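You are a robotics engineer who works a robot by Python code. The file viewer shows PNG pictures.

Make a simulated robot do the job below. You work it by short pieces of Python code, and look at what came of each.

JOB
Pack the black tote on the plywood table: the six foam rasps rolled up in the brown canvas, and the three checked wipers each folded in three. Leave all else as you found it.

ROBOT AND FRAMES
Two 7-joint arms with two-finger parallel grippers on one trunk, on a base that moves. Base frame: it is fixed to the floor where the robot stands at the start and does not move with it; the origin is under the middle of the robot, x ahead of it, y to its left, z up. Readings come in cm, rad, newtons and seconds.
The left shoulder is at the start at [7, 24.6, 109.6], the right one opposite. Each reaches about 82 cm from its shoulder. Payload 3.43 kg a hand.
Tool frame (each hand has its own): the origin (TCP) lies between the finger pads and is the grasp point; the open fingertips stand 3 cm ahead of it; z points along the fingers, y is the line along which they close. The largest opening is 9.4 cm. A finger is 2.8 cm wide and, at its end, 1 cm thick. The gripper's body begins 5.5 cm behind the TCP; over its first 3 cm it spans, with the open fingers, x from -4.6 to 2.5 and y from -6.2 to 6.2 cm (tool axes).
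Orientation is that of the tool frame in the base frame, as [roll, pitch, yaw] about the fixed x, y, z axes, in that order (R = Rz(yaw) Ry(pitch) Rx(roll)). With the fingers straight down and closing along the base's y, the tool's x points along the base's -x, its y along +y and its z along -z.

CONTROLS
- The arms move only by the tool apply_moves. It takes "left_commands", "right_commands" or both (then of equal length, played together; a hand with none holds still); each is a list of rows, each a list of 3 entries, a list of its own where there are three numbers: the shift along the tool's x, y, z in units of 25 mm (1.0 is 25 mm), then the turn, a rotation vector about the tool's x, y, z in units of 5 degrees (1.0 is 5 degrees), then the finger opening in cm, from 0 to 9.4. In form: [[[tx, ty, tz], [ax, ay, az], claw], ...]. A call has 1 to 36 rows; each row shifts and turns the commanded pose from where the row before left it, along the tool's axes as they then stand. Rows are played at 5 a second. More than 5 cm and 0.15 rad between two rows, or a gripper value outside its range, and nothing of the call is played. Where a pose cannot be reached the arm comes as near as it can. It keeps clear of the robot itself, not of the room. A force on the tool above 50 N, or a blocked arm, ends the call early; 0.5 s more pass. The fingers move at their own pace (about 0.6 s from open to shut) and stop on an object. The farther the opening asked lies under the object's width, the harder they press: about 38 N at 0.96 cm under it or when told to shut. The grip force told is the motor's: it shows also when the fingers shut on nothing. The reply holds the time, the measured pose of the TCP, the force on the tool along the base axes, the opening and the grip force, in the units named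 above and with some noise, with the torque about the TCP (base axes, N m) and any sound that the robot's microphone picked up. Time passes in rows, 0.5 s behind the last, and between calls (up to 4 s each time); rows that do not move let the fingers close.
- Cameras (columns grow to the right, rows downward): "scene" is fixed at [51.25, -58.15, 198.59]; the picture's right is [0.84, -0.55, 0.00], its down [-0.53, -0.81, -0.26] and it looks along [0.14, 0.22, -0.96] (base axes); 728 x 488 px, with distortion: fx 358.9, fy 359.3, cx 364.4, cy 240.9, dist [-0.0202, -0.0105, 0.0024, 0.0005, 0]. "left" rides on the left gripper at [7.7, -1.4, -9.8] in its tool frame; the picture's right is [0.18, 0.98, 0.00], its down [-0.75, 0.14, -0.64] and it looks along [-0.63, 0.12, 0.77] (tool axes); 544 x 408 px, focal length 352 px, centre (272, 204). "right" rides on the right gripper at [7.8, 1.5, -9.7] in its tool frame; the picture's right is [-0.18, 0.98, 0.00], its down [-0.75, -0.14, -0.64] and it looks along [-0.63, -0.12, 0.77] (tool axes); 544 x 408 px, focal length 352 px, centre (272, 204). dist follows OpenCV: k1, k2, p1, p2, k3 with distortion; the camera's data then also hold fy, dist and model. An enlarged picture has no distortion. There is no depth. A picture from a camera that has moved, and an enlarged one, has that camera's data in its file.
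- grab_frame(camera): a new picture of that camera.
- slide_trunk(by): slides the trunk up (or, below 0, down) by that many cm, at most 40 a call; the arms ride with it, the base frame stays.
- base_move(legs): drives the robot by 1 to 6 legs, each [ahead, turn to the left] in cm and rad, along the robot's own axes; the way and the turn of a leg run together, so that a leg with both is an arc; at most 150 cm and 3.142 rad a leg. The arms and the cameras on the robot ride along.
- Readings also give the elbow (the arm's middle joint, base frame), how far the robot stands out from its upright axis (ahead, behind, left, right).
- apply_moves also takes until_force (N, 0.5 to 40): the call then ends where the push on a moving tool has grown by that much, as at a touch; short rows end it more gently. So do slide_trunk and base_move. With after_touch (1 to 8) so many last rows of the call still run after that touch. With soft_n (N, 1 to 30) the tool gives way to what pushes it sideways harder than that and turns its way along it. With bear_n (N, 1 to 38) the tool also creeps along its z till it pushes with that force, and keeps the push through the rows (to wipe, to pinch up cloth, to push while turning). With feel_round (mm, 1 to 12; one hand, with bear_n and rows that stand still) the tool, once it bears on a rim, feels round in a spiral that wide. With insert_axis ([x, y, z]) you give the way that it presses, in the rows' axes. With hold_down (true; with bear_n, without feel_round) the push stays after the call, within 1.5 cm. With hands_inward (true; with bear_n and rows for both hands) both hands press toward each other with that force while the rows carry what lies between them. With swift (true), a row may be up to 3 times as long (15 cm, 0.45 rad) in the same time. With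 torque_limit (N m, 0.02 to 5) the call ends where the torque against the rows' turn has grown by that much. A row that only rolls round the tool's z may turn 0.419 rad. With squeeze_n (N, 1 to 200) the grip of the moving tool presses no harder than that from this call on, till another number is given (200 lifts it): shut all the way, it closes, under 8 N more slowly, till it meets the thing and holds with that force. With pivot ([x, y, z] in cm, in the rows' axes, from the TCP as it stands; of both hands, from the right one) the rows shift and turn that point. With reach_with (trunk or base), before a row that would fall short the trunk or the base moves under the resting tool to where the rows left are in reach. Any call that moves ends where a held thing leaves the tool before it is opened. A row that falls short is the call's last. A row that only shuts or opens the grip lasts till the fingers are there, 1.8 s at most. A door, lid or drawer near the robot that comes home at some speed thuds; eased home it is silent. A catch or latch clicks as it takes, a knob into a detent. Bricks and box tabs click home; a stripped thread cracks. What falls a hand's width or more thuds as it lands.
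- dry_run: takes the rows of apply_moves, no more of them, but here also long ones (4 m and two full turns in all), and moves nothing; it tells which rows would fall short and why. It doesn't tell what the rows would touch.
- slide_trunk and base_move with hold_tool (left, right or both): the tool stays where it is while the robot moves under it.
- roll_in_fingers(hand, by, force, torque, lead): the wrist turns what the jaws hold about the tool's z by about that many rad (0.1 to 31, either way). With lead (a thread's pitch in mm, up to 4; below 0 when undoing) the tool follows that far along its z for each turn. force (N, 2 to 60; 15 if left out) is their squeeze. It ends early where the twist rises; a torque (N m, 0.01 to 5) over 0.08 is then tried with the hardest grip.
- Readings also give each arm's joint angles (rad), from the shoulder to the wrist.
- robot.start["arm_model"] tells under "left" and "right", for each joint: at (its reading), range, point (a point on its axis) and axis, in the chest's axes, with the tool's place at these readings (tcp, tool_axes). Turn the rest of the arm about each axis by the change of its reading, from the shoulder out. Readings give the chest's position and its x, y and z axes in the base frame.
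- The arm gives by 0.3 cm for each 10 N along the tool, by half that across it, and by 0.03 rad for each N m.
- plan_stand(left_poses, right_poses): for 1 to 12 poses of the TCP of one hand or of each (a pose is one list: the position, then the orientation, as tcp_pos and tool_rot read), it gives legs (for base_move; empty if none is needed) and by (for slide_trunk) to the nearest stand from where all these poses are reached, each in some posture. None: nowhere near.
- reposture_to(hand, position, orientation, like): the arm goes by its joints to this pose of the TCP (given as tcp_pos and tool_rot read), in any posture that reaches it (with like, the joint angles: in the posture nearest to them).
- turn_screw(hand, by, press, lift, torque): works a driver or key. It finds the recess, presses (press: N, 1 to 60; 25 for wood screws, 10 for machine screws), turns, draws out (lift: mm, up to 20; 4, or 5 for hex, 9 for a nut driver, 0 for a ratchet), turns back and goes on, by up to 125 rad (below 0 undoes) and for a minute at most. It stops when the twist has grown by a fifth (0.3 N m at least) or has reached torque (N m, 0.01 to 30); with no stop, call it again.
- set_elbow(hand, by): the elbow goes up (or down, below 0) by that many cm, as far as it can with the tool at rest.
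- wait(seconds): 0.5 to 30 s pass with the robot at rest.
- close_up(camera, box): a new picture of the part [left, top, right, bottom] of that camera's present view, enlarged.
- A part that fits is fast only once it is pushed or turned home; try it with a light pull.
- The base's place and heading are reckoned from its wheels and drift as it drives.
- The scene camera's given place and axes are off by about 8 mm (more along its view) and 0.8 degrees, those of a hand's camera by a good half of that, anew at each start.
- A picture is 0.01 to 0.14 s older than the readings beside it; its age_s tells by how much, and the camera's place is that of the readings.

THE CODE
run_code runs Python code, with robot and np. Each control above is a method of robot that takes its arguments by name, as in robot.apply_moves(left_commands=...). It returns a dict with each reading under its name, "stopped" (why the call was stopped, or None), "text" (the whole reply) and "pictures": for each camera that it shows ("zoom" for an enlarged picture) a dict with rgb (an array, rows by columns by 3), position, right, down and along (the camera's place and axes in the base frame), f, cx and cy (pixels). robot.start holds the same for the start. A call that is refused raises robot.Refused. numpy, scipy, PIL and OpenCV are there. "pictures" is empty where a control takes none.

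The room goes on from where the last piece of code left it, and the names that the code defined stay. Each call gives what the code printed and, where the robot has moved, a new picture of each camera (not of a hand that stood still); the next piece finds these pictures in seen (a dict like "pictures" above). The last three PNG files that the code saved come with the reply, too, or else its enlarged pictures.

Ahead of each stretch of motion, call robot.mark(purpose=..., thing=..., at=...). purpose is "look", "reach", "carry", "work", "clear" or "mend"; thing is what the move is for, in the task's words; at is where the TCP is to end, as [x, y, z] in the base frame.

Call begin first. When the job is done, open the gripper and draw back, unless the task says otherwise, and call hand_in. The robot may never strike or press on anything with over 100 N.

Request:
begin()

```text
The code runs in /workdir/runs/start0.
time: 0.0
left_tcp_pos: [47.65, -1.18, 96.6]
left_tool_rot: [3.142, 0.0, -3.14]
left_ft_force: [0.0, 0.0, 0.0]
left_wrist_torque: [0.0, 0.0, 0.0]
left_gripper_width: 9.4
left_gripper_force: 0.1
left_joint angles: [2.077, 0.215, 1.162, 1.566, 1.62, 1.571, -2.424]
left_elbow: [32.8, 28.2, 122.6]
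right_tcp_pos: [18.6, -59.46, 100.21]
right_tool_rot: [3.142, 0.0, -3.142]
right_ft_force: [0.0, 0.0, 0.0]
right_wrist_torque: [0.0, 0.0, 0.0]
right_gripper_width: 9.4
right_gripper_force: 0.1
right_joint angles: [2.548, 0.059, -1.447, 2.039, 1.026, -1.262, -1.44]
right_elbow: [23.4, -29.3, 133.2]
trunk travel left (down, up): [-67.6, 16.4]
robot x, y, heading: [0.35, -0.01, 0.002]
stands out: [54.0, 27.0, 35.0, 66.0]
chest position: [0.01, -0.02, 109.57]
chest axes: [[1.0, 0.0, -0.0001], [0.0, 1.0, 0.0002], [0.0001, -0.0002, 1.0]]
at 0 s; pictures: scene, right, left
```

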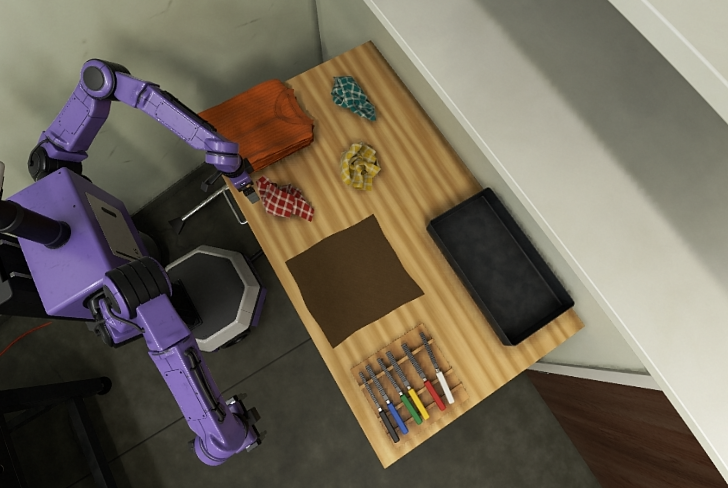

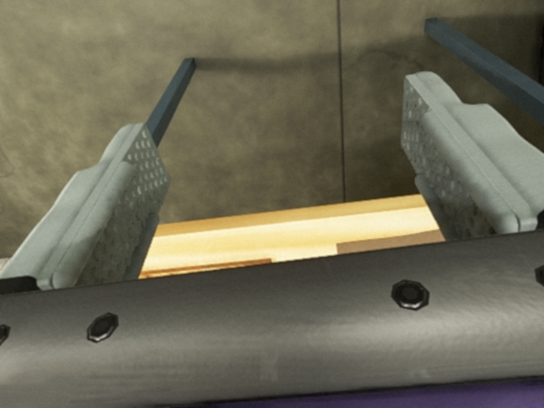

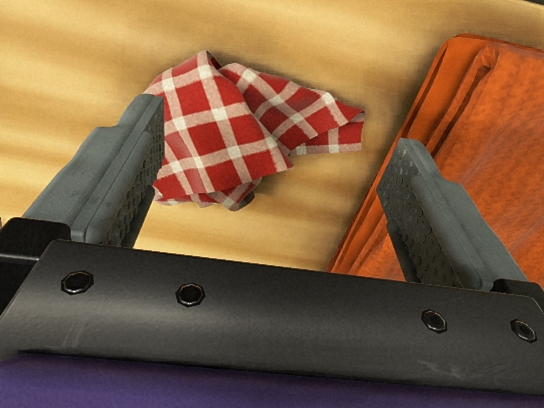

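```python
import numpy as np, json
from PIL import Image
print(robot.start.keys())
print({k:v for k,v in robot.start.items() if k not in ('pictures','text','arm_model')})
print(robot.start['arm_model'])
for c,p in robot.start['pictures'].items():
    print(c,{k:v for k,v in p.items() if k!='rgb'})
r=robot.close_up(camera='scene',box=[190,20,600,480])
p=r['pictures']['zoom']; print({k:v for k,v in p.items() if k!='rgb'}, p['rgb'].shape)
Image.fromarray(p['rgb']).save('z0.png')
r=robot.close_up(camera='scene',box=[330,310,490,460])
Image.fromarray(r['pictures']['zoom']['rgb']).save('z1.png')
r=robot.close_up(camera='scene',box=[240,60,410,240])
Image.fromarray(r['pictures']['zoom']['rgb']).save('z2.png')
```

```text
dict_keys(['stopped', 'text', 'time', 'left_tcp_pos', 'left_tool_rot', 'left_ft_force', 'left_wrist_torque', 'left_gripper_width', 'left_gripper_force', 'left_joint angles', 'left_elbow', 'right_tcp_pos', 'right_tool_rot', 'right_ft_force', 'right_wrist_torque', 'right_gripper_width', 'right_gripper_force', 'right_joint angles', 'right_elbow', 'trunk travel left (down, up)', 'robot x, y, heading', 'stands out', 'chest position', 'chest axes', 'pictures', 'arm_model'])
{'stopped': None, 'time': 0.0, 'left_tcp_pos': [47.65, -1.18, 96.6], 'left_tool_rot': [3.142, 0.0, -3.14], 'left_ft_force': [0.0, 0.0, 0.0], 'left_wrist_torque': [0.0, 0.0, 0.0], 'left_gripper_width': 9.4, 'left_gripper_force': 0.1, 'left_joint angles': [2.077, 0.215, 1.162, 1.566, 1.62, 1.571, -2.424], 'left_elbow': [32.8, 28.2, 122.6], 'right_tcp_pos': [18.6, -59.46, 100.21], 'right_tool_rot': [3.142, 0.0, -3.142], 'right_ft_force': [0.0, 0.0, 0.0], 'right_wrist_torque': [0.0, 0.0, 0.0], 'right_gripper_width': 9.4, 'right_gripper_force': 0.1, 'right_joint angles': [2.548, 0.059, -1.447, 2.039,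 1.026, -1.262, -1.44], 'right_elbow': [23.4, -29.3, 133.2], 'trunk travel left (down, up)': [-67.6, 16.4], 'robot x, y, heading': [0.35, -0.01, 0.002], 'stands out': [54.0, 27.0, 35.0, 66.0], 'chest position': [0.01, -0.02, 109.57], 'chest axes': [[1.0, 0.0, -0.0001], [0.0, 1.0, 0.0002], [0.0001, -0.0002, 1.0]]}
{'left': {'at': [2.07747, 0.2152, 1.16256, 1.56626, 1.62001, 1.57132, -2.42356], 'range': [[-1.15192, 2.96706], [-0.40143, 2.56563], [-2.56563, 2.56563], [0.03491, 2.51327], [-2.86234, 2.86234], [-2.86234, 2.86234], [-3.00197, 3.00197]], 'point': [[6.99, 17.73, 0.0], [6.99, 24.65, 0.0], [14.41, 26.5, 4.12], [32.8, 28.17, 12.99], [39.26, 19.23, 11.72], [47.63, -1.14, 6.04], [47.63, -1.14, 0.54]], 'axis': [[0.0, -1.0, 0.0002], [-0.4854, 0.0001, 0.8743], [-0.8541, -0.2136, -0.4742], [0.3714, 0.3877, -0.8437], [-0.3679, 0.8957, 0.2497], [0.5691, 0.6528, 0.5], [0.0002, 0.0002, 1.0]], 'slides': [False, False, False, False, False, False, False], 'tcp': [47.63, -1.14, -12.96], 'tool_axes': [[-1.0, -0.0009, 0.0002], [-0.0009, 1.0, -0.0002], [-0.0002, -0.0002, -1.0]]}, 'right': {'at': [2.54818, 0.05917, -1.44758, 2.03924, 1.02625, -1.26152, -1.4399], 'range': [[-1.15192, 2.96706], [-0.40143, 2.56563], [-2.56563, 2.56563], [0.03491, 2.51327], [-2.86234, 2.86234], [-2.86234, 2.86234], [-3.00197, 3.00197]], 'point': [[6.99, -17.69, 0.01], [6.99, -24.61, 0.01], [11.83, -25.12, 7.2], [23.35, -29.26, 23.63], [22.89, -39.92, 20.54], [18.56, -59.42, 9.67], [18.56, -59.42, 4.17]], 'axis': [[0.0, -1.0, 0.0002], [0.8291, -0.0001, -0.5591], [0.5581, -0.059, 0.8276], [0.8269, 0.1226, -0.5489], [-0.1903, -0.8574, -0.4782], [-0.8581, -0.1136, -0.5008], [0.0007, -0.0004, -1.0]], 'slides': [False, False, False, False, False, False, False], 'tcp': [18.57, -59.42, -9.33], 'tool_axes': [[-1.0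, -0.0004, -0.0007], [-0.0004, 1.0, -0.0004], [0.0007, -0.0004, -1.0]]}}
scene {'position': array([ 51.25, -58.15, 198.59]), 'right': array([ 0.8367, -0.5477,  0.    ]), 'down': array([-0.5284, -0.8072, -0.263 ]), 'along': array([ 0.144 ,  0.22  , -0.9648]), 'f': 358.9, 'cx': 364.4, 'cy': 240.9, 'fy': 359.3, 'dist': array([-0.0202, -0.0105,  0.0024,  0.0005,  0.    ]), 'model': 'radial', 'age_s': 0.061}
right {'position': array([ 10.85, -57.91, 109.9 ]), 'right': array([1.831e-01, 9.831e-01, 3.000e-04]), 'down': array([ 0.7532, -0.1405,  0.6425]), 'along': array([ 0.6318, -0.1174, -0.7663]), 'f': 351.5, 'cx': 272.0, 'cy': 204.0, 'age_s': 0.026}
left {'position': array([ 40.  ,  -2.59, 106.34]), 'right': array([-1.857e-01,  9.826e-01,  5.000e-04]), 'down': array([0.7533, 0.142 , 0.6421]), 'along': array([ 0.6309,  0.1196, -0.7666]), 'f': 351.5, 'cx': 272.0, 'cy': 204.0, 'age_s': 0.042}
{'position': array([ 51.25, -58.15, 198.59]), 'right': array([ 0.8367, -0.5477,  0.    ]), 'down': array([-0.5284, -0.8072, -0.263 ]), 'along': array([ 0.144 ,  0.22  , -0.9648]), 'f': 369.5, 'cx': 331.1, 'cy': 234.3, 'age_s': 0.061} (485, 728, 3)
at 0 s; pictures: z0.png, z1.png, z2.png
```

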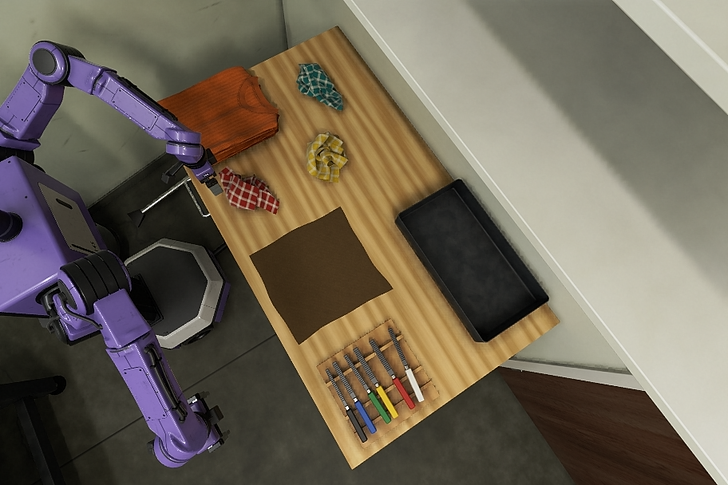

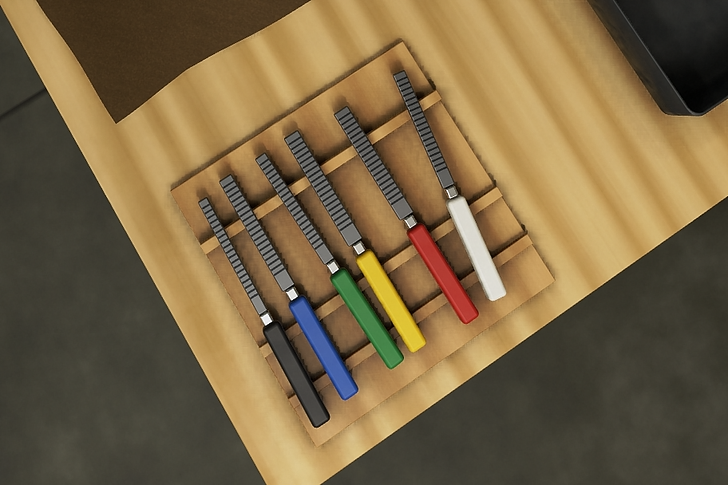

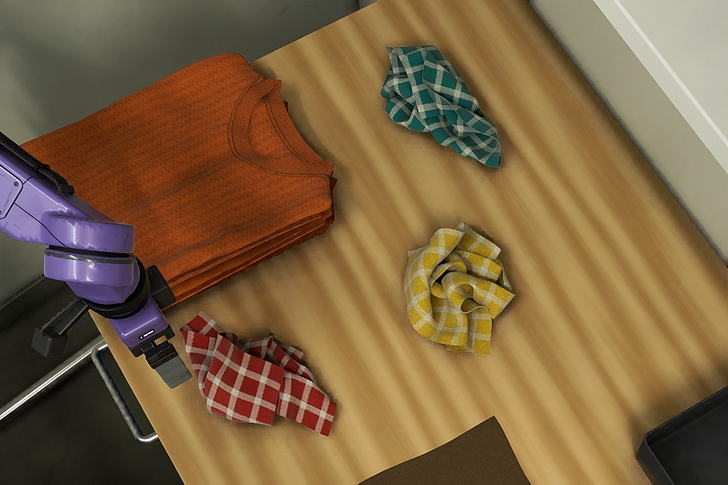

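```python
Z={}
def cu(cam,box,name):
    r=robot.close_up(camera=cam,box=box); p=r['pictures']['zoom']; Z[name]=p
    Image.fromarray(p['rgb']).save(name+'.png'); return p
cu('scene',[240,165,330,230],'red')
cu('scene',[270,200,440,355],'canvas')
cu('scene',[410,175,590,355],'tote')
```

```text
at 0 s; pictures: red.png, canvas.png, tote.png
```

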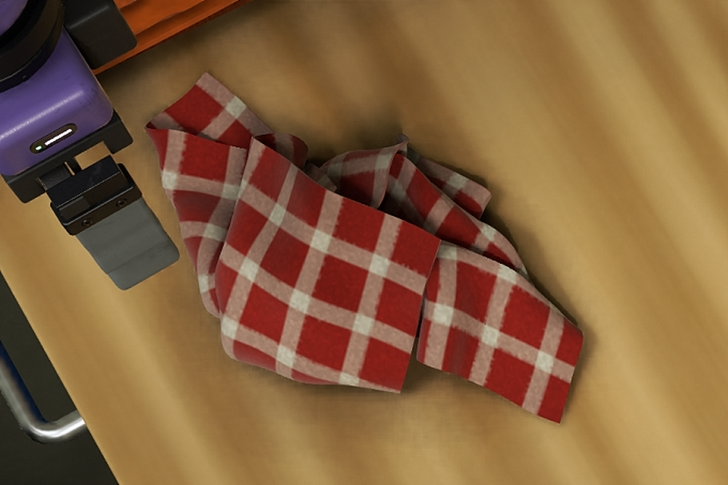

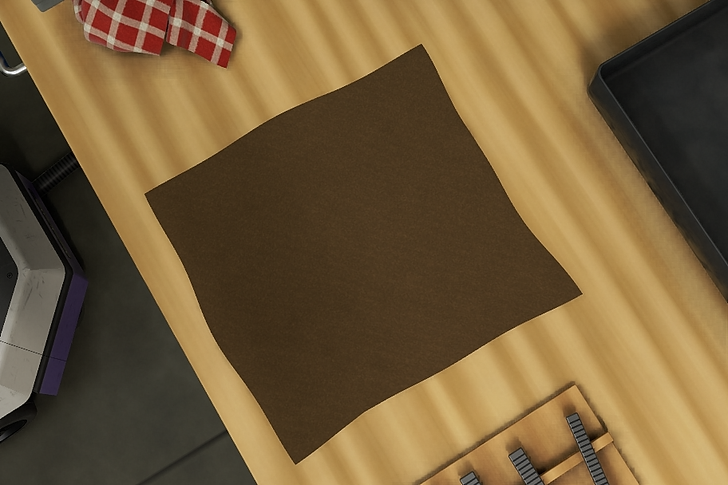

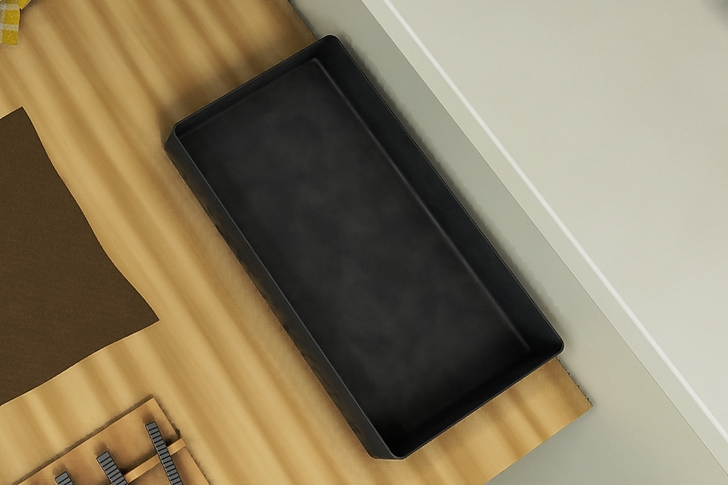

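```python
cu('scene',[315,135,405,197],'yellow')
cu('scene',[310,68,400,128],'teal')
cu('left',[100,20,400,245],'redL')
```

```text
at 0 s; pictures: yellow.png, teal.png, redL.png
```

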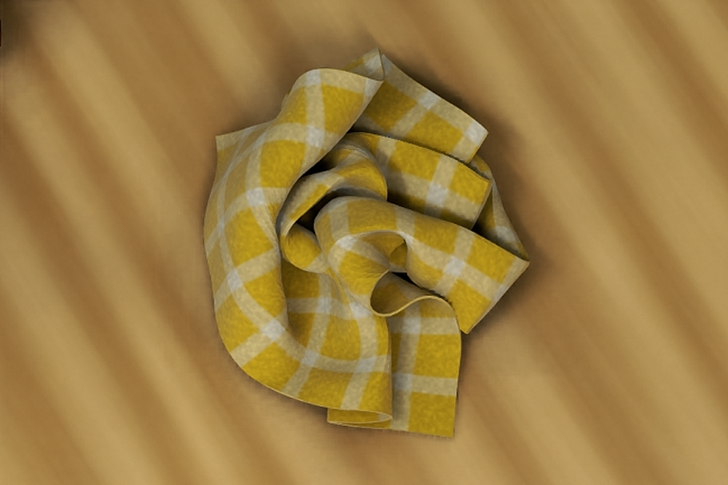

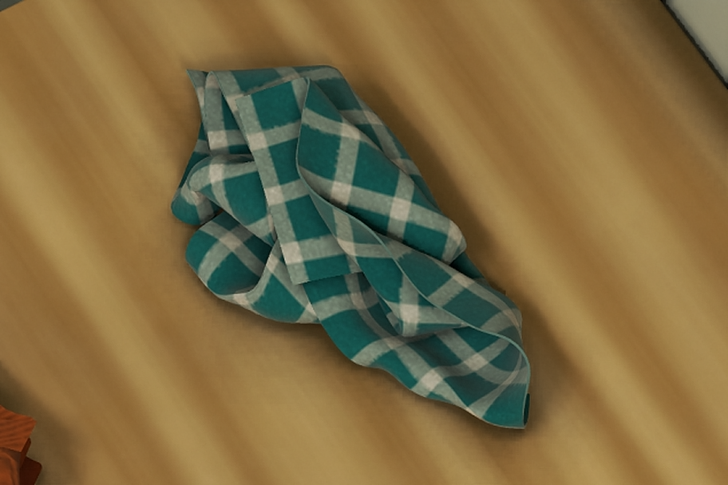

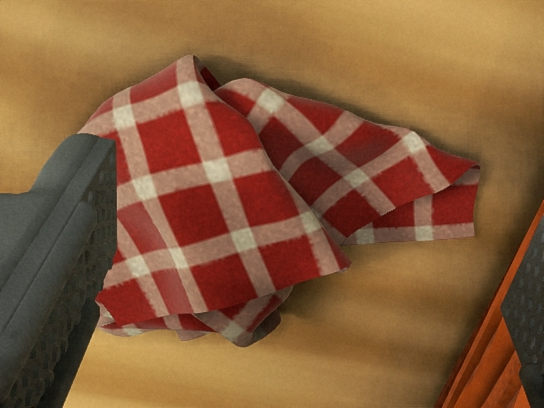

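```python
import cv2
def ray(p,u,v):
    if 'dist' in p and p.get('dist') is not None:
        K=np.array([[p['f'],0,p['cx']],[0,p.get('fy',p['f']),p['cy']],[0,0,1.]])
        x,y=cv2.undistortPoints(np.array([[[u,v]]],float),K,np.array(p['dist']))[0,0]
    else:
        x=(u-p['cx'])/p['f']; y=(v-p['cy'])/p['f']
    d=np.array(p['along'])+x*np.array(p['right'])+y*np.array(p['down'])
    return np.array(p['position'],float), d/np.linalg.norm(d)
def onz(p,u,v,z):
    o,d=ray(p,u,v); return o+d*(z-o[2])/d[2]
def tri(*obs):
    A=np.zeros((3,3)); b=np.zeros(3); rs=[]
    for p,u,v in obs:
        o,d=ray(p,u,v); M=np.eye(3)-np.outer(d,d); A+=M; b+=M@o; rs.append((o,M))
    X=np.linalg.solve(A,b)
    return X,[round(float(np.linalg.norm(M@(X-o))),2) for o,M in rs]
def proj(p,X):
    X=np.asarray(X,float); d=X-np.array(p['position'])
    z=d@np.array(p['along']); x=d@np.array(p['right'])/z; y=d@np.array(p['down'])/z
    if 'dist' in p and p.get('dist') is not None:
        k1,k2,p1,p2,k3=p['dist']; r2=x*x+y*y; s=1+k1*r2+k2*r2*r2
        x,y=x*s+2*p1*x*y+p2*(r2+2*x*x), y*s+p1*(r2+2*y*y)+2*p2*x*y
    return np.stack([p['cx']+p['f']*x,p['cy']+p.get('fy',p['f'])*y],-1)
np.set_printoptions(precision=2,suppress=True)
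for a,b in [((206,72),(474,237)),((146,126),(480,165)),((252,137),(350,265)),((236,105),(424,233)),((320,241),(244,238)),((300,300),(216,168)),((362,323),(145,187)),((349,378),(123,117))]:
    print(tri((Z['red'],*a),(Z['redL'],*b)))
S=robot.start['pictures']['scene']; Rr=robot.start['pictures']['right']
print('canvas near-left corner..', tri((Z['canvas'],296,464),(Rr,336,243)))
for z in (76,78,80):
    print(z,[onz(S,*uv,z)[:2] for uv in [(385,467),(584,325),(371,41)]])
    print([onz(Z['canvas'],*uv,z)[:2] for uv in [(145,194),(422,44),(583,294),(296,464)]])
```

```text
(array([51.94,  6.53, 84.76]), [0.41, 0.41])
(array([48.34,  4.97, 86.29]), [0.26, 0.26])
(array([52.14,  1.19, 87.67]), [0.16, 0.16])
(array([52.28,  4.54, 84.47]), [0.34, 0.34])
(array([52.62, -3.13, 85.39]), [0.53, 0.53])
(array([50.54, -4.52, 84.08]), [0.6, 0.6])
(array([52.22, -7.04, 83.64]), [0.39, 0.39])
(array([50.4 , -8.27, 81.73]), [0.38, 0.38])
canvas near-left corner.. (array([ 41.53, -55.61,  81.42]), [0.41, 0.41])
76 [array([ 35.85, -93.06]), array([115.28, -94.91]), array([119.81,  41.54])]
[array([ 42.22, -21.38]), array([ 77.82, -23.55]), array([ 76.55, -57.11]), array([ 41.06, -55.06])]
78 [array([ 36.1, -92.5]), array([114.23, -94.31]), array([118.69,  39.92])]
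[array([ 42.37, -21.98]), array([ 77.39, -24.11]), array([ 76.14, -57.13]), array([ 41.23, -55.11])]
80 [array([ 36.35, -91.93]), array([113.19, -93.71]), array([117.58,  38.29])]
[array([ 42.52, -22.58]), array([ 76.95, -24.68]), array([ 75.73, -57.15]), array([ 41.39, -55.16])]
at 0 s; pictures: none, as the robot has not moved
```

```python
cu('right',[130,160,450,400],'rz')
cu('scene',[340,370,420,440],'rk1')
cu('scene',[380,320,480,420],'rk2')
```

```text
at 0 s; pictures: rz.png, rk1.png, rk2.png
```

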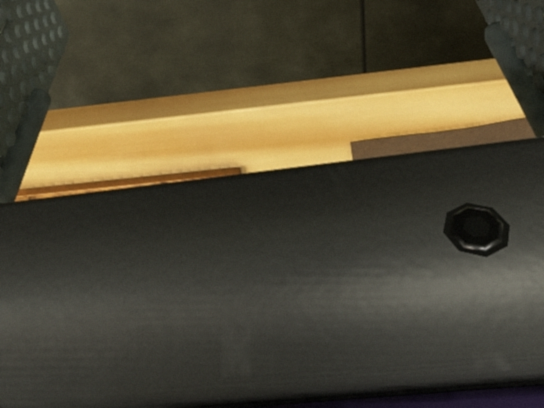

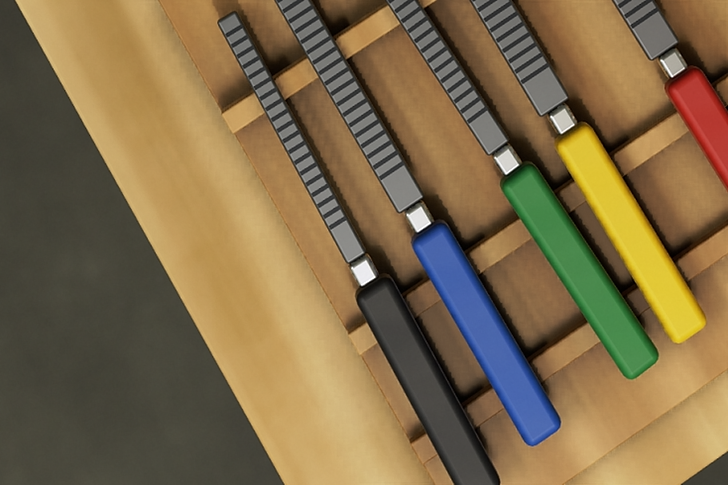

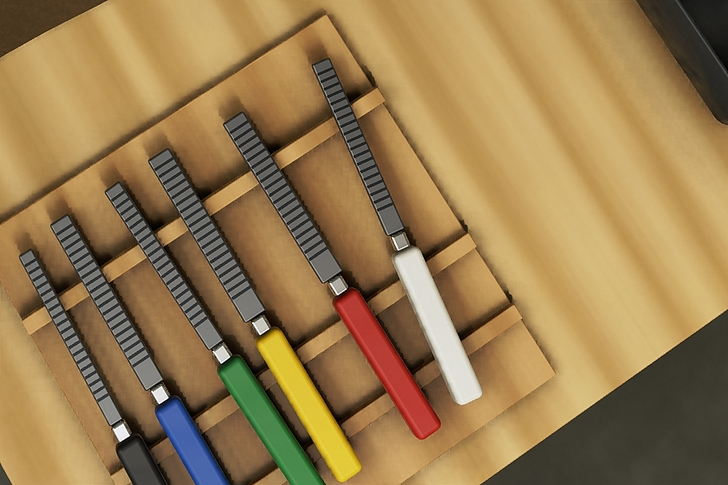

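```python
print(tri((Z['canvas'],296,464),(Z['rz'],351,142)))
ZT=81.3
from PIL import ImageDraw
def ortho(p,x0,x1,y0,y1,z,s=8,name=None,grid=5):
    # image: up = +x, left = +y
    H=int((x1-x0)*s); W=int((y1-y0)*s)
    xs=x1-(np.arange(H)+.5)/s; ys=y1-(np.arange(W)+.5)/s
    X=np.stack([np.repeat(xs[:,None],W,1),np.repeat(ys[None],H,0),np.full((H,W),z)],-1)
    uv=proj(p,X).astype(np.float32)
    im=cv2.remap(p['rgb'],uv[...,0],uv[...,1],cv2.INTER_CUBIC)
    I=Image.fromarray(im); D=ImageDraw.Draw(I,'RGBA')
    if grid:
        for x in np.arange(np.ceil(x0/grid)*grid,x1,grid):
            D.line([(0,(x1-x)*s),(W,(x1-x)*s)],fill=(0,255,255,70)); D.text((2,(x1-x)*s-10),'%g'%x,fill=(255,255,255))
        for y in np.arange(np.ceil(y0/grid)*grid,y1,grid):
            D.line([((y1-y)*s,0),((y1-y)*s,H)],fill=(0,255,255,70)); D.text(((y1-y)*s+2,2),'%g'%y,fill=(255,255,255))
    if name: I.save(name+'.png')
    return I
ortho(S,25,125,-100,50,ZT,s=8,name='o',grid=10)
for n,pts in {'tote rim':[(176,125),(332,35),(565,348),(400,459)]}.items():
    for z in (88,90,92): print(z,[onz(Z['tote'],*q,z)[:2] for q in pts])
print([onz(Z['tote'],*q,ZT+.3)[:2] for q in [(163,146),(318,58),(529,350),(375,458)]])
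```

```text
(array([ 41.54, -55.59,  81.51]), [0.39, 0.39])
88 [array([ 89.51, -39.11]), array([112.73, -40.19]), array([110.88, -85.1 ]), array([ 87.35, -84.23])]
90 [array([ 88.81, -39.45]), array([111.62, -40.52]), array([109.8 , -84.62]), array([ 86.7 , -83.76])]
92 [array([ 88.12, -39.8 ]), array([110.51, -40.84]), array([108.73, -84.13]), array([ 86.05, -83.29])]
[array([ 88.67, -39.38]), array([112.72, -40.71]), array([110.54, -84.46]), array([ 87.06, -84.05])]
at 0 s; pictures: o.png
```

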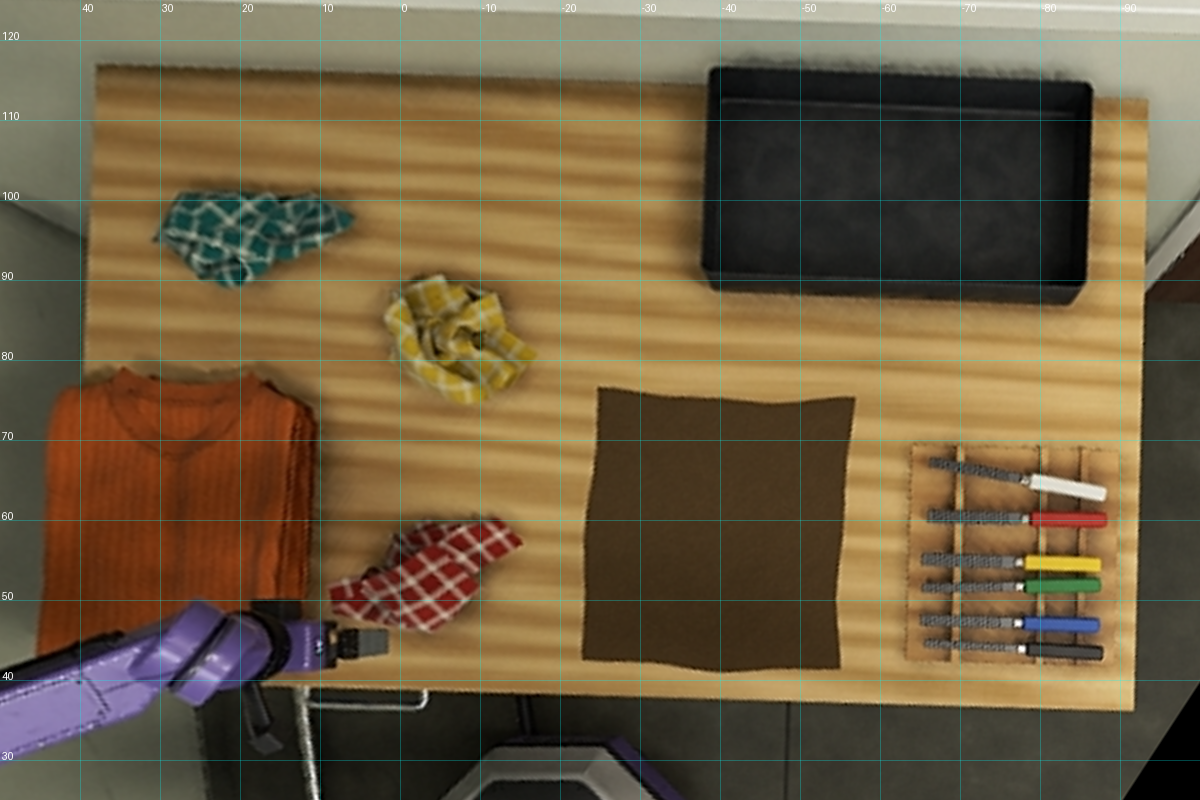

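```python
print('legs',onz(Rr,190,62,0),onz(Rr,430,22,0))
print('floor seen', [onz(Rr,*q,0)[:2] for q in [(170,220),(410,195),(0,0),(544,0),(272,0)]])
cu('scene',[120,150,320,360],'base')
cu('scene',[0,140,260,400],'robot')
cu('right',[0,0,544,260],'under')
```

```text
legs [ 41.36 -88.97   0.  ] [ 43.27 -18.18   0.  ]
floor seen [array([ 102.23, -118.9 ]), array([106.96, -19.69]), array([  15.96, -134.74]), array([43.31, 12.04]), array([ 29.63, -61.37])]
at 0 s; pictures: base.png, robot.png, under.png
```

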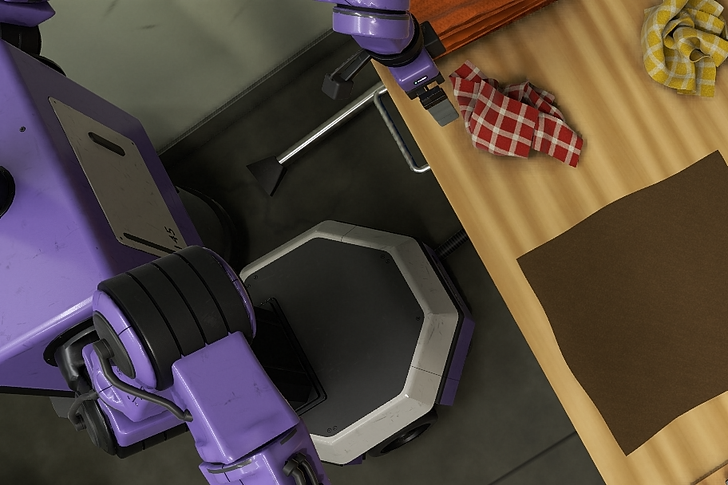

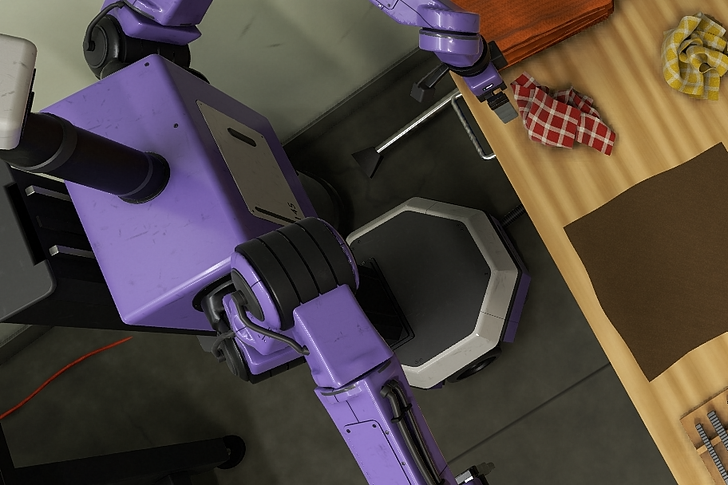

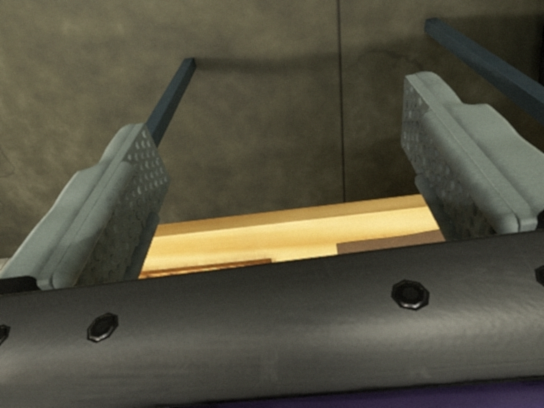

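```python
from scipy.spatial.transform import Rotation as Rot, Slerp
from scipy.optimize import least_squares
AM=robot.start['arm_model']
ST=dict(robot.start)
def upd(r):
    for k,v in r.items():
        if k not in('pictures','text'): ST[k]=v
    return r
def rpy2R(e): return Rot.from_euler('xyz',e).as_matrix()
def R2rpy(R): return Rot.from_matrix(R).as_euler('xyz')
def pose(h): return np.array(ST[h+'_tcp_pos'],float), rpy2R(ST[h+'_tool_rot'])
def Rv(v): return Rot.from_rotvec(v).as_matrix()
R0=np.diag([-1.,1,-1])
def ori(yaw=0,fwd=0,left=0):
    # yaw about z (deg) from default; then fingers lean toward +x by fwd, toward +y by left
    return Rv([np.radians(left),0,0])@Rv([0,-np.radians(fwd),0])@Rv([0,0,np.radians(yaw)])@R0
def fk(h,q):
    m=AM[h]; R=np.eye(3); t=np.zeros(3); pts=[]
    for i in range(7):
        p=np.array(m['point'][i]); a=np.array(m['axis'][i]); a=a/np.linalg.norm(a)
        pts.append(R@p+t)
        Ri=Rv(a*(q[i]-m['at'][i])); t=R@(p-Ri@p)+t; R=R@Ri
    return R@np.array(m['tcp'])+t, R@np.array(m['tool_axes']).T, np.array(pts)
def ik(h,p,R,base=(0,0,0),cz=109.57,q0=None,tries=1):
    Rb=Rv([0,0,base[2]]); pl=Rb.T@(np.array(p)-np.array([base[0],base[1],cz])); Rl=Rb.T@R
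    m=AM[h]; lo,hi=np.array(m['range']).T; best=None
    q0=np.array(m['at'] if q0 is None else q0)
    for k in range(tries):
        qs=np.clip(q0,lo+.03,hi-.03) if k==0 else np.random.uniform(lo+.1,hi-.1)
        def f(q):
            a,b,_=fk(h,q); return np.r_[a-pl,20*Rot.from_matrix(b@Rl.T).as_rotvec(),0.02*(q-qs)]
        s=least_squares(f,qs,bounds=(lo+.02,hi-.02),max_nfev=60); e=np.linalg.norm(s.fun[:6])
        if best is None or e<best[0]: best=(e,s.x)
        if e<0.05: break
    return best
for h in('left','right'):
    a,b,pts=fk(h,ST[h+'_joint angles']); print(a,pts)
ortho(S,-100,130,-140,120,0,s=4,name='floor',grid=20)
# chest corners
for q in [(43,107),(165,57),(122,323),(270,125),(320,215)]:
    print(q,[onz(Z['robot'],*q,z) for z in (125,120,95,90,85)])
print(robot.plan_stand(left_poses=[[100,-48,86]+list(R2rpy(ori(-90,30)))],right_poses=[[100,-74,86]+list(R2rpy(ori(90,30)))]))
print(ori(-90),ori(90))
```

```text
[ 47.64  -1.13 -12.99] [[ 6.99 17.73  0.  ]
 [ 6.99 24.65 -0.  ]
 [14.41 26.5   4.12]
 [32.81 28.16 12.98]
 [39.27 19.23 11.7 ]
 [47.64 -1.14  6.01]
 [47.64 -1.14  0.51]]
[ 18.59 -59.41  -9.33] [[  6.99 -17.69   0.01]
 [  6.99 -24.61   0.01]
 [ 11.83 -25.12   7.2 ]
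 [ 23.36 -29.25  23.63]
 [ 22.9  -39.92  20.54]
 [ 18.59 -59.42   9.67]
 [ 18.58 -59.42   4.17]]
(43, 107) [array([ -0.28,  12.22, 125.  ]), array([ -3.78,  17.01, 120.  ]), array([-21.28,  40.91,  95.  ]), array([-24.78,  45.69,  90.  ]), array([-28.29,  50.48,  85.  ])]
(165, 57) [array([ 14.76,  10.47, 125.  ]), array([ 12.28,  15.14, 120.  ]), array([-0.12, 38.45, 95.  ]), array([-2.6 , 43.11, 90.  ]), array([-5.08, 47.77, 85.  ])]
(122, 323) [array([ -1.21, -18.39, 125.  ]), array([ -4.77, -15.68, 120.  ]), array([-22.59,  -2.18,  95.  ]), array([-26.16,   0.53,  90.  ]), array([-29.72,   3.23,  85.  ])]
(270, 125) [array([ 22.19,  -5.31, 125.  ]), array([ 20.22,  -1.72, 120.  ]), array([10.35, 16.23, 95.  ]), array([ 8.37, 19.82, 90.  ]), array([ 6.4 , 23.41, 85.  ])]
(320, 215) [array([ 22.62, -19.08, 125.  ]), array([ 20.67, -16.43, 120.  ]), array([10.95, -3.16, 95.  ]), array([ 9. , -0.5, 90. ]), array([ 7.06,  2.15, 85.  ])]
{'stopped': None, 'text': 'legs: [[0.0, -0.951], [64.52, 0.0], [0.0, 0.951]]\nby: 0.0', 'legs': [[0.0, -0.951], [64.52, 0.0], [0.0, 0.951]], 'by': 0.0, 'pictures': {}}
[[-0.  1.  0.]
 [ 1.  0.  0.]
 [ 0.  0. -1.]] [[-0. -1.  0.]
 [-1.  0.  0.]
 [ 0.  0. -1.]]
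at 0 s; pictures: scene, floor.png
```

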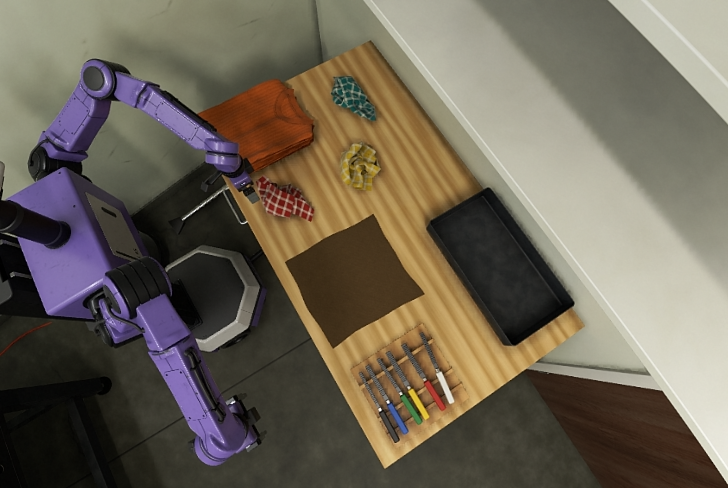

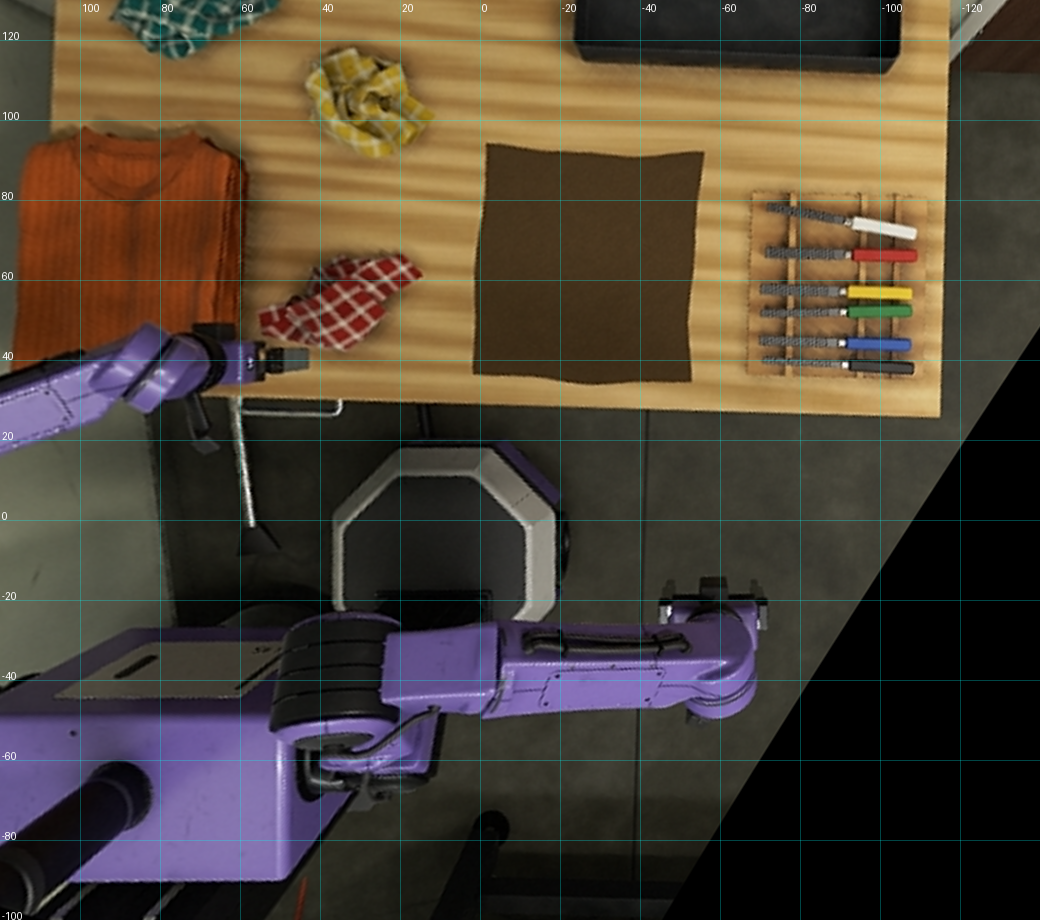

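```python
cu('scene',[225,230,295,285],'thing')
cu('scene',[160,165,270,245],'thing2')
cu('scene',[0,300,260,488],'behind')
```

```text
at 0 s; pictures: thing.png, thing2.png, behind.png
```

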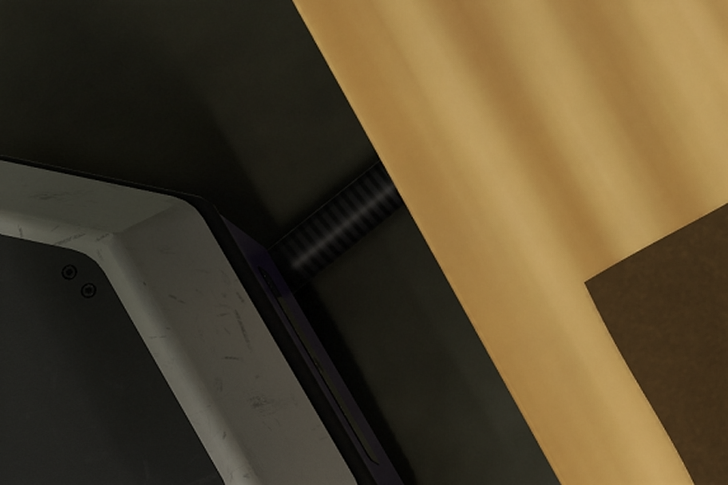

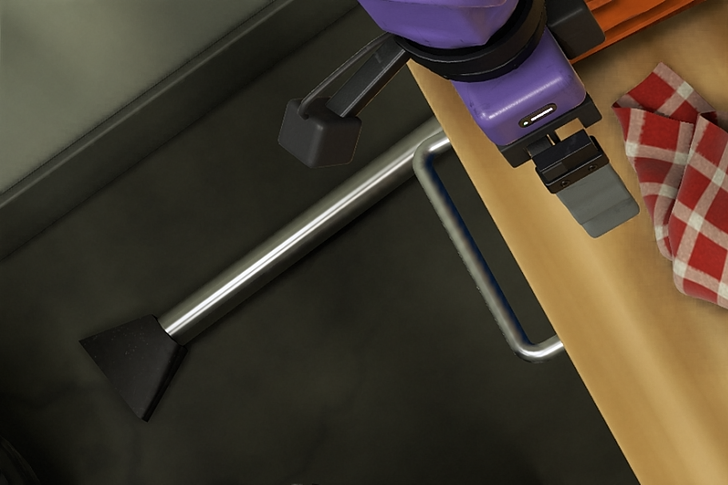

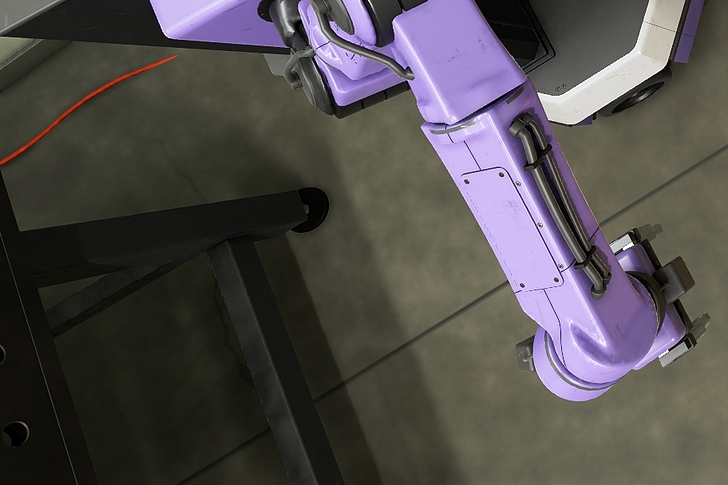

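```python
from scipy.interpolate import PchipInterpolator, CubicHermiteSpline
CMD={}
GR={'left':9.4,'right':9.4}
def cur(h):
    p,R=pose(h)
    if h in CMD and np.linalg.norm(CMD[h][0]-p)<1.2 and Rot.from_matrix(CMD[h][1]@R.T).magnitude()<0.04: return CMD[h]
    return p,R
def traj(h,keys,start=None):
    # keys: (n rows, pos, R or None, grip or None); smooth through the keys, at rest at both ends
    p0,Ra=start if start else cur(h)
    T=[0];P=[p0];RR=[Ra];G=[GR[h]]
    for n,p,R,g in keys:
        T.append(T[-1]+n);P.append(P[-1] if p is None else np.array(p,float));RR.append(RR[-1] if R is None else R);G.append(G[-1] if g is None else g)
    T=np.array(T,float);P=np.array(P); t=np.arange(1,int(T[-1])+1)
    def sm(Y):
        d=PchipInterpolator(T,Y,axis=0).derivative()(T) if len(T)>2 else np.zeros_like(Y)
        d[0]=0.5*(Y[1]-Y[0])/(T[1]-T[0]); d[-1]=0.3*(Y[-1]-Y[-2])/(T[-1]-T[-2])
        return CubicHermiteSpline(T,Y,d,axis=0)(t)
    pos=sm(P)
    rots=Rot.from_matrix(np.array(RR)); ang=np.r_[0,np.cumsum((rots[:-1].inv()*rots[1:]).magnitude()+1e-6)]
    Rs=Slerp(ang,rots)(np.clip(np.interp(t,T,ang),0,ang[-1])).as_matrix()
    g=[G[int(np.searchsorted(T,k))] for k in t]
    return [(pos[i],Rs[i],g[i]) for i in range(len(t))]
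def torows(h,tr,start=None):
    p,R=start if start else cur(h); rows=[]
    for q,Q,g in tr:
        rows.append([list(map(float,R.T@(q-p)/2.5)),list(map(float,Rot.from_matrix(R.T@Q).as_rotvec()/np.radians(5))),float(g)]); p,R=q,Q
    return rows
def lim(rows): return max(np.linalg.norm(r[0])*2.5 for r in rows), max(np.linalg.norm(r[1])*np.radians(5) for r in rows)
def brief(r):
    print('t',r.get('time'),'stopped:',r['stopped'])
    for h in('left','right'):
        print(' ',h,ST[h+'_tcp_pos'],ST[h+'_tool_rot'],'F',ST[h+'_ft_force'],'w',ST[h+'_gripper_width'],ST[h+'_gripper_force'],'q',ST[h+'_joint angles'])
    ex=[l for l in r['text'].split('\n') if not l.startswith(('time','left_','right_','trunk travel','robot x','stands','chest','at '))]
    if ex: print(' ',ex)
PIC={}
def go(L=None,R=None,dry=False,quiet=False,raw=False,**kw):
    trs={}; a={}
    for h,k in(('left',L),('right',R)):
        if k is not None: trs[h]=k if raw else traj(h,k)
    n=max(len(t) for t in trs.values())
    for h in trs:
        trs[h]=trs[h]+[trs[h][-1]]*(n-len(trs[h])); a[h+'_commands']=torows(h,trs[h])
    if dry:
        print({k:np.round(lim(v),3) for k,v in a.items()},n,robot.dry_run(**a)['text']); return
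    r=upd(robot.apply_moves(**a,**kw)); PIC.update(r['pictures'])
    for h in trs:
        GR[h]=trs[h][-1][2]
        if r['stopped'] or kw.get('bear_n') or kw.get('soft_n'): CMD.pop(h,None)
        else: CMD[h]=(trs[h][-1][0],trs[h][-1][1])
    if not quiet or r['stopped']: brief(r)
    return r
np.random.seed(0)
for h,p,R in [('left',(36,22,100),ori(-90)),('right',(39,-30,100),ori(90))]:
    for k in range(8):
        q0=np.array(AM[h]['at']); q0[4:]=np.random.uniform(-2.5,2.5,3)
        e,q=ik(h,p,R,q0=q0); print(h,round(e,2),q,fk(h,q)[2][3])
```

```text
left 0.0 [2.12 1.2  1.33 2.32 1.23 2.01 2.02] [18.64 50.57  6.29]
left 0.0 [ 2.65  1.06  0.77  2.32 -0.58 -1.71 -0.03] [16.32 48.97 13.  ]
left 0.0 [1.91 1.21 1.54 2.32 1.14 2.1  1.98] [19.3  50.68  4.3 ]
left 0.0 [ 2.95  0.81  0.44  2.32 -0.49 -1.41 -0.3 ] [13.65 44.73 19.99]
left 4.52 [ 2.95 -0.38 -0.14  2.15  0.85 -1.24 -1.63] [15.09 14.25 25.95]
left 0.0 [ 1.94  1.21  1.51  2.32 -0.57 -2.09  0.27] [19.21 50.67  4.58]
left 0.0 [2.32 1.17 1.12 2.32 1.32 1.91 2.04] [17.93 50.29  8.39]
left 0.0 [2.95 0.81 0.44 2.32 1.84 1.41 2.03] [13.65 44.73 19.99]
right 1.34 [ 2.95 -0.38 -0.37  2.22 -2.84  1.11  0.58] [ 14.97 -14.83  26.24]
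right 2.66 [ 2.95  0.01 -0.16  2.09  2.84  1.11  1.11] [ 15.45 -25.31  27.85]
right 1.34 [ 2.95 -0.38 -0.37  2.22 -2.84  1.11  0.58] [ 14.97 -14.83  26.24]
right 0.43 [ 2.95 -0.38 -0.35  2.18  0.83 -1.15 -1.87] [ 14.99 -14.77  26.21]
right 0.0 [2.95 1.11 0.37 2.2  1.5  1.71 1.77] [ 12.35 -50.13  12.95]
right 0.43 [ 2.95 -0.38 -0.35  2.18  0.83 -1.15 -1.87] [ 14.99 -14.77  26.21]
right 12.41 [ 2.95 -0.11 -0.26  2.49  1.62 -0.24  2.98] [ 15.38 -22.08  27.77]
right 0.43 [ 2.95 -0.38 -0.35  2.18  0.83 -1.15 -1.87] [ 14.99 -14.77  26.21]
at 0 s; pictures: none, as the robot has not moved
```

```python
like=[2.2,1.15,1.2,2.25,-0.58,-1.9,0.1]
for h,p,R in [('left',(36,22,100),ori(-90)),('right',(39,-30,100),ori(90))]:
    e,q=ik(h,p,R,q0=like); print(h,e,q)
    qa=np.array(ST[h+'_joint angles'])
    for s in np.linspace(0,1,7):
        a,b,pts=fk(h,qa+(q-qa)*s); print('   ',a+[0,0,109.57],b[:,2],pts[3])
B=(14,-52.5,-0.028)
for cz in (104,109.57,116):
  print(cz)
  for h,p,R in [('right',(43.5,-81,86),ori(90)),('right',(65,-81,86),ori(90)),('right',(64,-45,85),ori(90)),('right',(64,-34,87),ori(-90)),('right',(43,-48,84.4),ori(90)),('right',(74,-48,84.4),ori(90)),('left',(44,-30,84.4),ori(-90)),('left',(75,-31,84.4),ori(-90))]:
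    e,q=ik(h,p,R,base=B,cz=cz,q0=like,tries=3); print('  ',h,p,round(e,2),q)
```

```text
left 3.016871615328344e-06 [ 2.25  1.18  1.2   2.32 -0.58 -1.95  0.16]
    [47.64 -1.13 96.58] [-0.  0. -1.] [32.81 28.16 12.98]
    [ 57.71  -2.27 102.04] [ 0.55 -0.31 -0.77] [31.62 32.75 13.23]
    [ 58.16  -4.96 111.15] [ 0.64 -0.69 -0.34] [29.82 37.13 13.04]
    [ 49.53  -5.76 115.92] [ 0.28 -0.95 -0.13] [27.49 41.18 12.39]
    [ 38.82  -1.56 112.5 ] [-0.16 -0.93 -0.34] [24.72 44.81 11.25]
    [ 33.68   8.44 104.47] [-0.29 -0.57 -0.77] [21.58 47.92  9.64]
    [ 36.  22. 100.] [ 0.  0. -1.] [18.21 50.42  7.59]
right 6.358867670455713e-06 [ 2.23  1.36  1.18  2.2  -0.6  -2.1  -0.03]
    [ 18.59 -59.41 100.24] [ 0.  0. -1.] [ 23.36 -29.25  23.63]
    [ 19.57 -47.12  89.15] [-0.32  0.49 -0.81] [ 24.62 -34.93  20.74]
    [ 19.11 -36.2   85.89] [-0.65  0.6  -0.47] [ 24.83 -39.76  17.31]
    [ 20.03 -29.47  86.31] [-0.85  0.4  -0.34] [ 23.96 -43.82  13.79]
    [ 24.09 -26.22  87.9 ] [-0.83  0.17 -0.53] [ 21.98 -47.28  10.44]
    [ 31.36 -25.87  91.74] [-0.53  0.06 -0.85] [ 18.83 -50.18   7.31]
    [ 39. -30. 100.] [ 0. -0. -1.] [ 14.5  -52.39   4.38]
104
   right (43.5, -81, 86) 1.7 [ 2.95  1.44  0.21  2.49 -0.85 -1.82 -0.08]
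   right (65, -81, 86) 0.0 [ 1.9   0.97  1.19  1.74 -0.88 -1.72 -0.35]
   right (64, -45, 85) 0.0 [ 1.7  -0.01  1.4   1.24 -0.85 -1.75  0.17]
   right (64, -34, 87) 2.69 [ 1.95 -0.38  1.03  0.89 -0.39 -1.46  2.98]
   right (43, -48, 84.4) 0.0 [ 1.96  0.15  1.31  2.07 -0.9  -1.44  0.65]
   right (74, -48, 84.4) 0.0 [ 1.68 -0.21  1.25  0.63 -0.68 -1.76 -0.25]
   left (44, -30, 84.4) 2.48 [2.95 0.11 0.08 2.49 2.75 0.65 1.69]
   left (75, -31, 84.4) 0.0 [ 1.78  0.64  1.23  1.3  -0.84 -1.69 -0.42]
109.57
   right (43.5, -81, 86) 1.4 [ 2.86  0.97  0.    2.49 -1.08 -1.11 -0.36]
   right (65, -81, 86) 0.0 [ 1.8   0.96  1.15  1.73 -1.   -1.58 -0.4 ]
   right (64, -45, 85) 0.0 [ 1.62 -0.02  1.34  1.22 -0.95 -1.64  0.12]
   right (64, -34, 87) 1.21 [ 1.49 -0.38  1.57  0.78  0.92  1.81 -1.  ]
   right (43, -48, 84.4) 0.0 [ 1.8   0.12  1.24  2.05 -1.09 -1.43  0.69]
   right (74, -48, 84.4) 0.0 [ 1.58 -0.23  1.21  0.58 -0.76 -1.65 -0.32]
   left (44, -30, 84.4) 1.91 [ 2.74 -0.38 -0.    2.49 -2.35  0.52  0.73]
   left (75, -31, 84.4) 0.0 [ 1.69  0.62  1.19  1.27 -0.92 -1.56 -0.48]
116
   right (43.5, -81, 86) 0.0 [ 1.84  1.51  0.86  2.49 -1.48 -1.54 -0.13]
   right (65, -81, 86) 0.0 [ 1.69  0.91  1.11  1.68 -1.13 -1.42 -0.45]
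   right (64, -45, 85) 0.0 [ 1.48 -0.05  1.31  1.15 -1.09 -1.55  0.07]
   right (64, -34, 87) 1.58 [ 1.34 -0.38  1.57  0.75  0.83  1.7  -0.97]
   right (43, -48, 84.4) 0.0 [ 1.69  0.07  1.12  1.99 -1.27 -1.32  0.68]
   right (74, -48, 84.4) 0.0 [ 1.43 -0.34  1.14  0.36 -0.8  -1.56 -0.45]
   left (44, -30, 84.4) 0.1 [ 2.33  0.85  0.26  2.49 -1.58 -0.93  0.12]
   left (75, -31, 84.4) 0.0 [ 1.61  0.57  1.11  1.2  -0.98 -1.39 -0.56]
at 0 s; pictures: none, as the robot has not moved
```

```python
kR=[(6,(36,-49,101),ori(45),None),(6,(45.5,-31,101),ori(90),None)]
go(R=kR,dry=True)
```

```text
{'right_commands': array([4.19, 0.13])} 12 every row is in reach
at 0 s; pictures: scene
```

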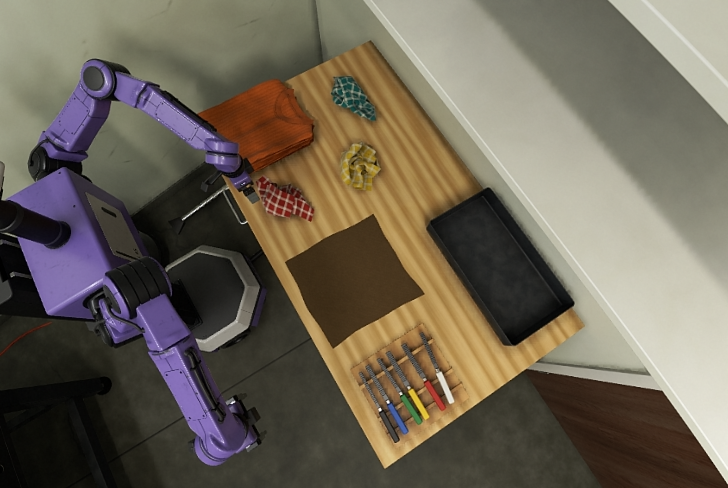

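```python
robot.mark(purpose='reach',thing='foam rasps',at=[45.5,-31,101])
kR=[(6,(36,-49,101),ori(45),7.0),(6,(45.5,-31,101),ori(90),7.0)]
r=go(R=kR); print(r['text'])
A1=dict(r['pictures']); A1['ST']=dict(ST)
print(r['pictures'].keys())
uv=proj(S,np.array(ST['right_tcp_pos'])); print(uv)
cu('scene',[uv[0]-45,uv[1]-30,uv[0]+45,uv[1]+30],'cal_r')
uv=proj(S,np.array(ST['left_tcp_pos'])); print(uv)
cu('scene',[uv[0]-45,uv[1]-30,uv[0]+45,uv[1]+30],'cal_l')
```

```text
t 3.0 stopped: None
  left [47.67, -1.19, 96.58] [3.142, 0.0, -3.142] F [-0.4, -0.1, 0.0] w 9.4 0.0 q [2.077, 0.215, 1.162, 1.566, 1.62, 1.571, -2.424]
  right [45.47, -30.95, 101.01] [-3.142, 0.0, -1.573] F [-0.2, -0.5, -0.2] w 7.0 0.0 q [2.833, -0.229, -0.319, 1.941, 0.686, -1.171, -1.7]
  ["right joints allow a turn about the tool's z of: [0.524, -2.618]"]
time: 3.0
left_tcp_pos: [47.67, -1.19, 96.58]
left_tool_rot: [3.142, 0.0, -3.142]
left_ft_force: [-0.4, -0.1, 0.0]
left_wrist_torque: [0.0, -0.05, 0.0]
left_gripper_width: 9.4
left_gripper_force: 0.0
left_joint angles: [2.077, 0.215, 1.162, 1.566, 1.62, 1.571, -2.424]
left_elbow: [32.8, 28.1, 122.6]
right_tcp_pos: [45.47, -30.95, 101.01]
right_tool_rot: [-3.142, 0.0, -1.573]
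right_ft_force: [-0.2, -0.5, -0.2]
right_wrist_torque: [0.06, -0.04, -0.01]
right_gripper_width: 7.0
right_gripper_force: 0.0
right_joint angles: [2.833, -0.229, -0.319, 1.941, 0.686, -1.171, -1.7]
right_elbow: [18.3, -19.0, 135.8]
right joints allow a turn about the tool's z of: [0.524, -2.618]
trunk travel left (down, up): [-67.6, 16.4]
robot x, y, heading: [0.35, -0.01, 0.002]
stands out: [54.0, 27.0, 35.0, 41.0]
chest position: [0.02, -0.02, 109.6]
chest axes: [[1.0, 0.0, -0.0002], [0.0, 1.0, 0.0001], [0.0002, -0.0001, 1.0]]
dict_keys([])
[293.14 265.39]
[253.71 185.06]
at 3 s; pictures: scene, right, cal_r.png, cal_l.png
```

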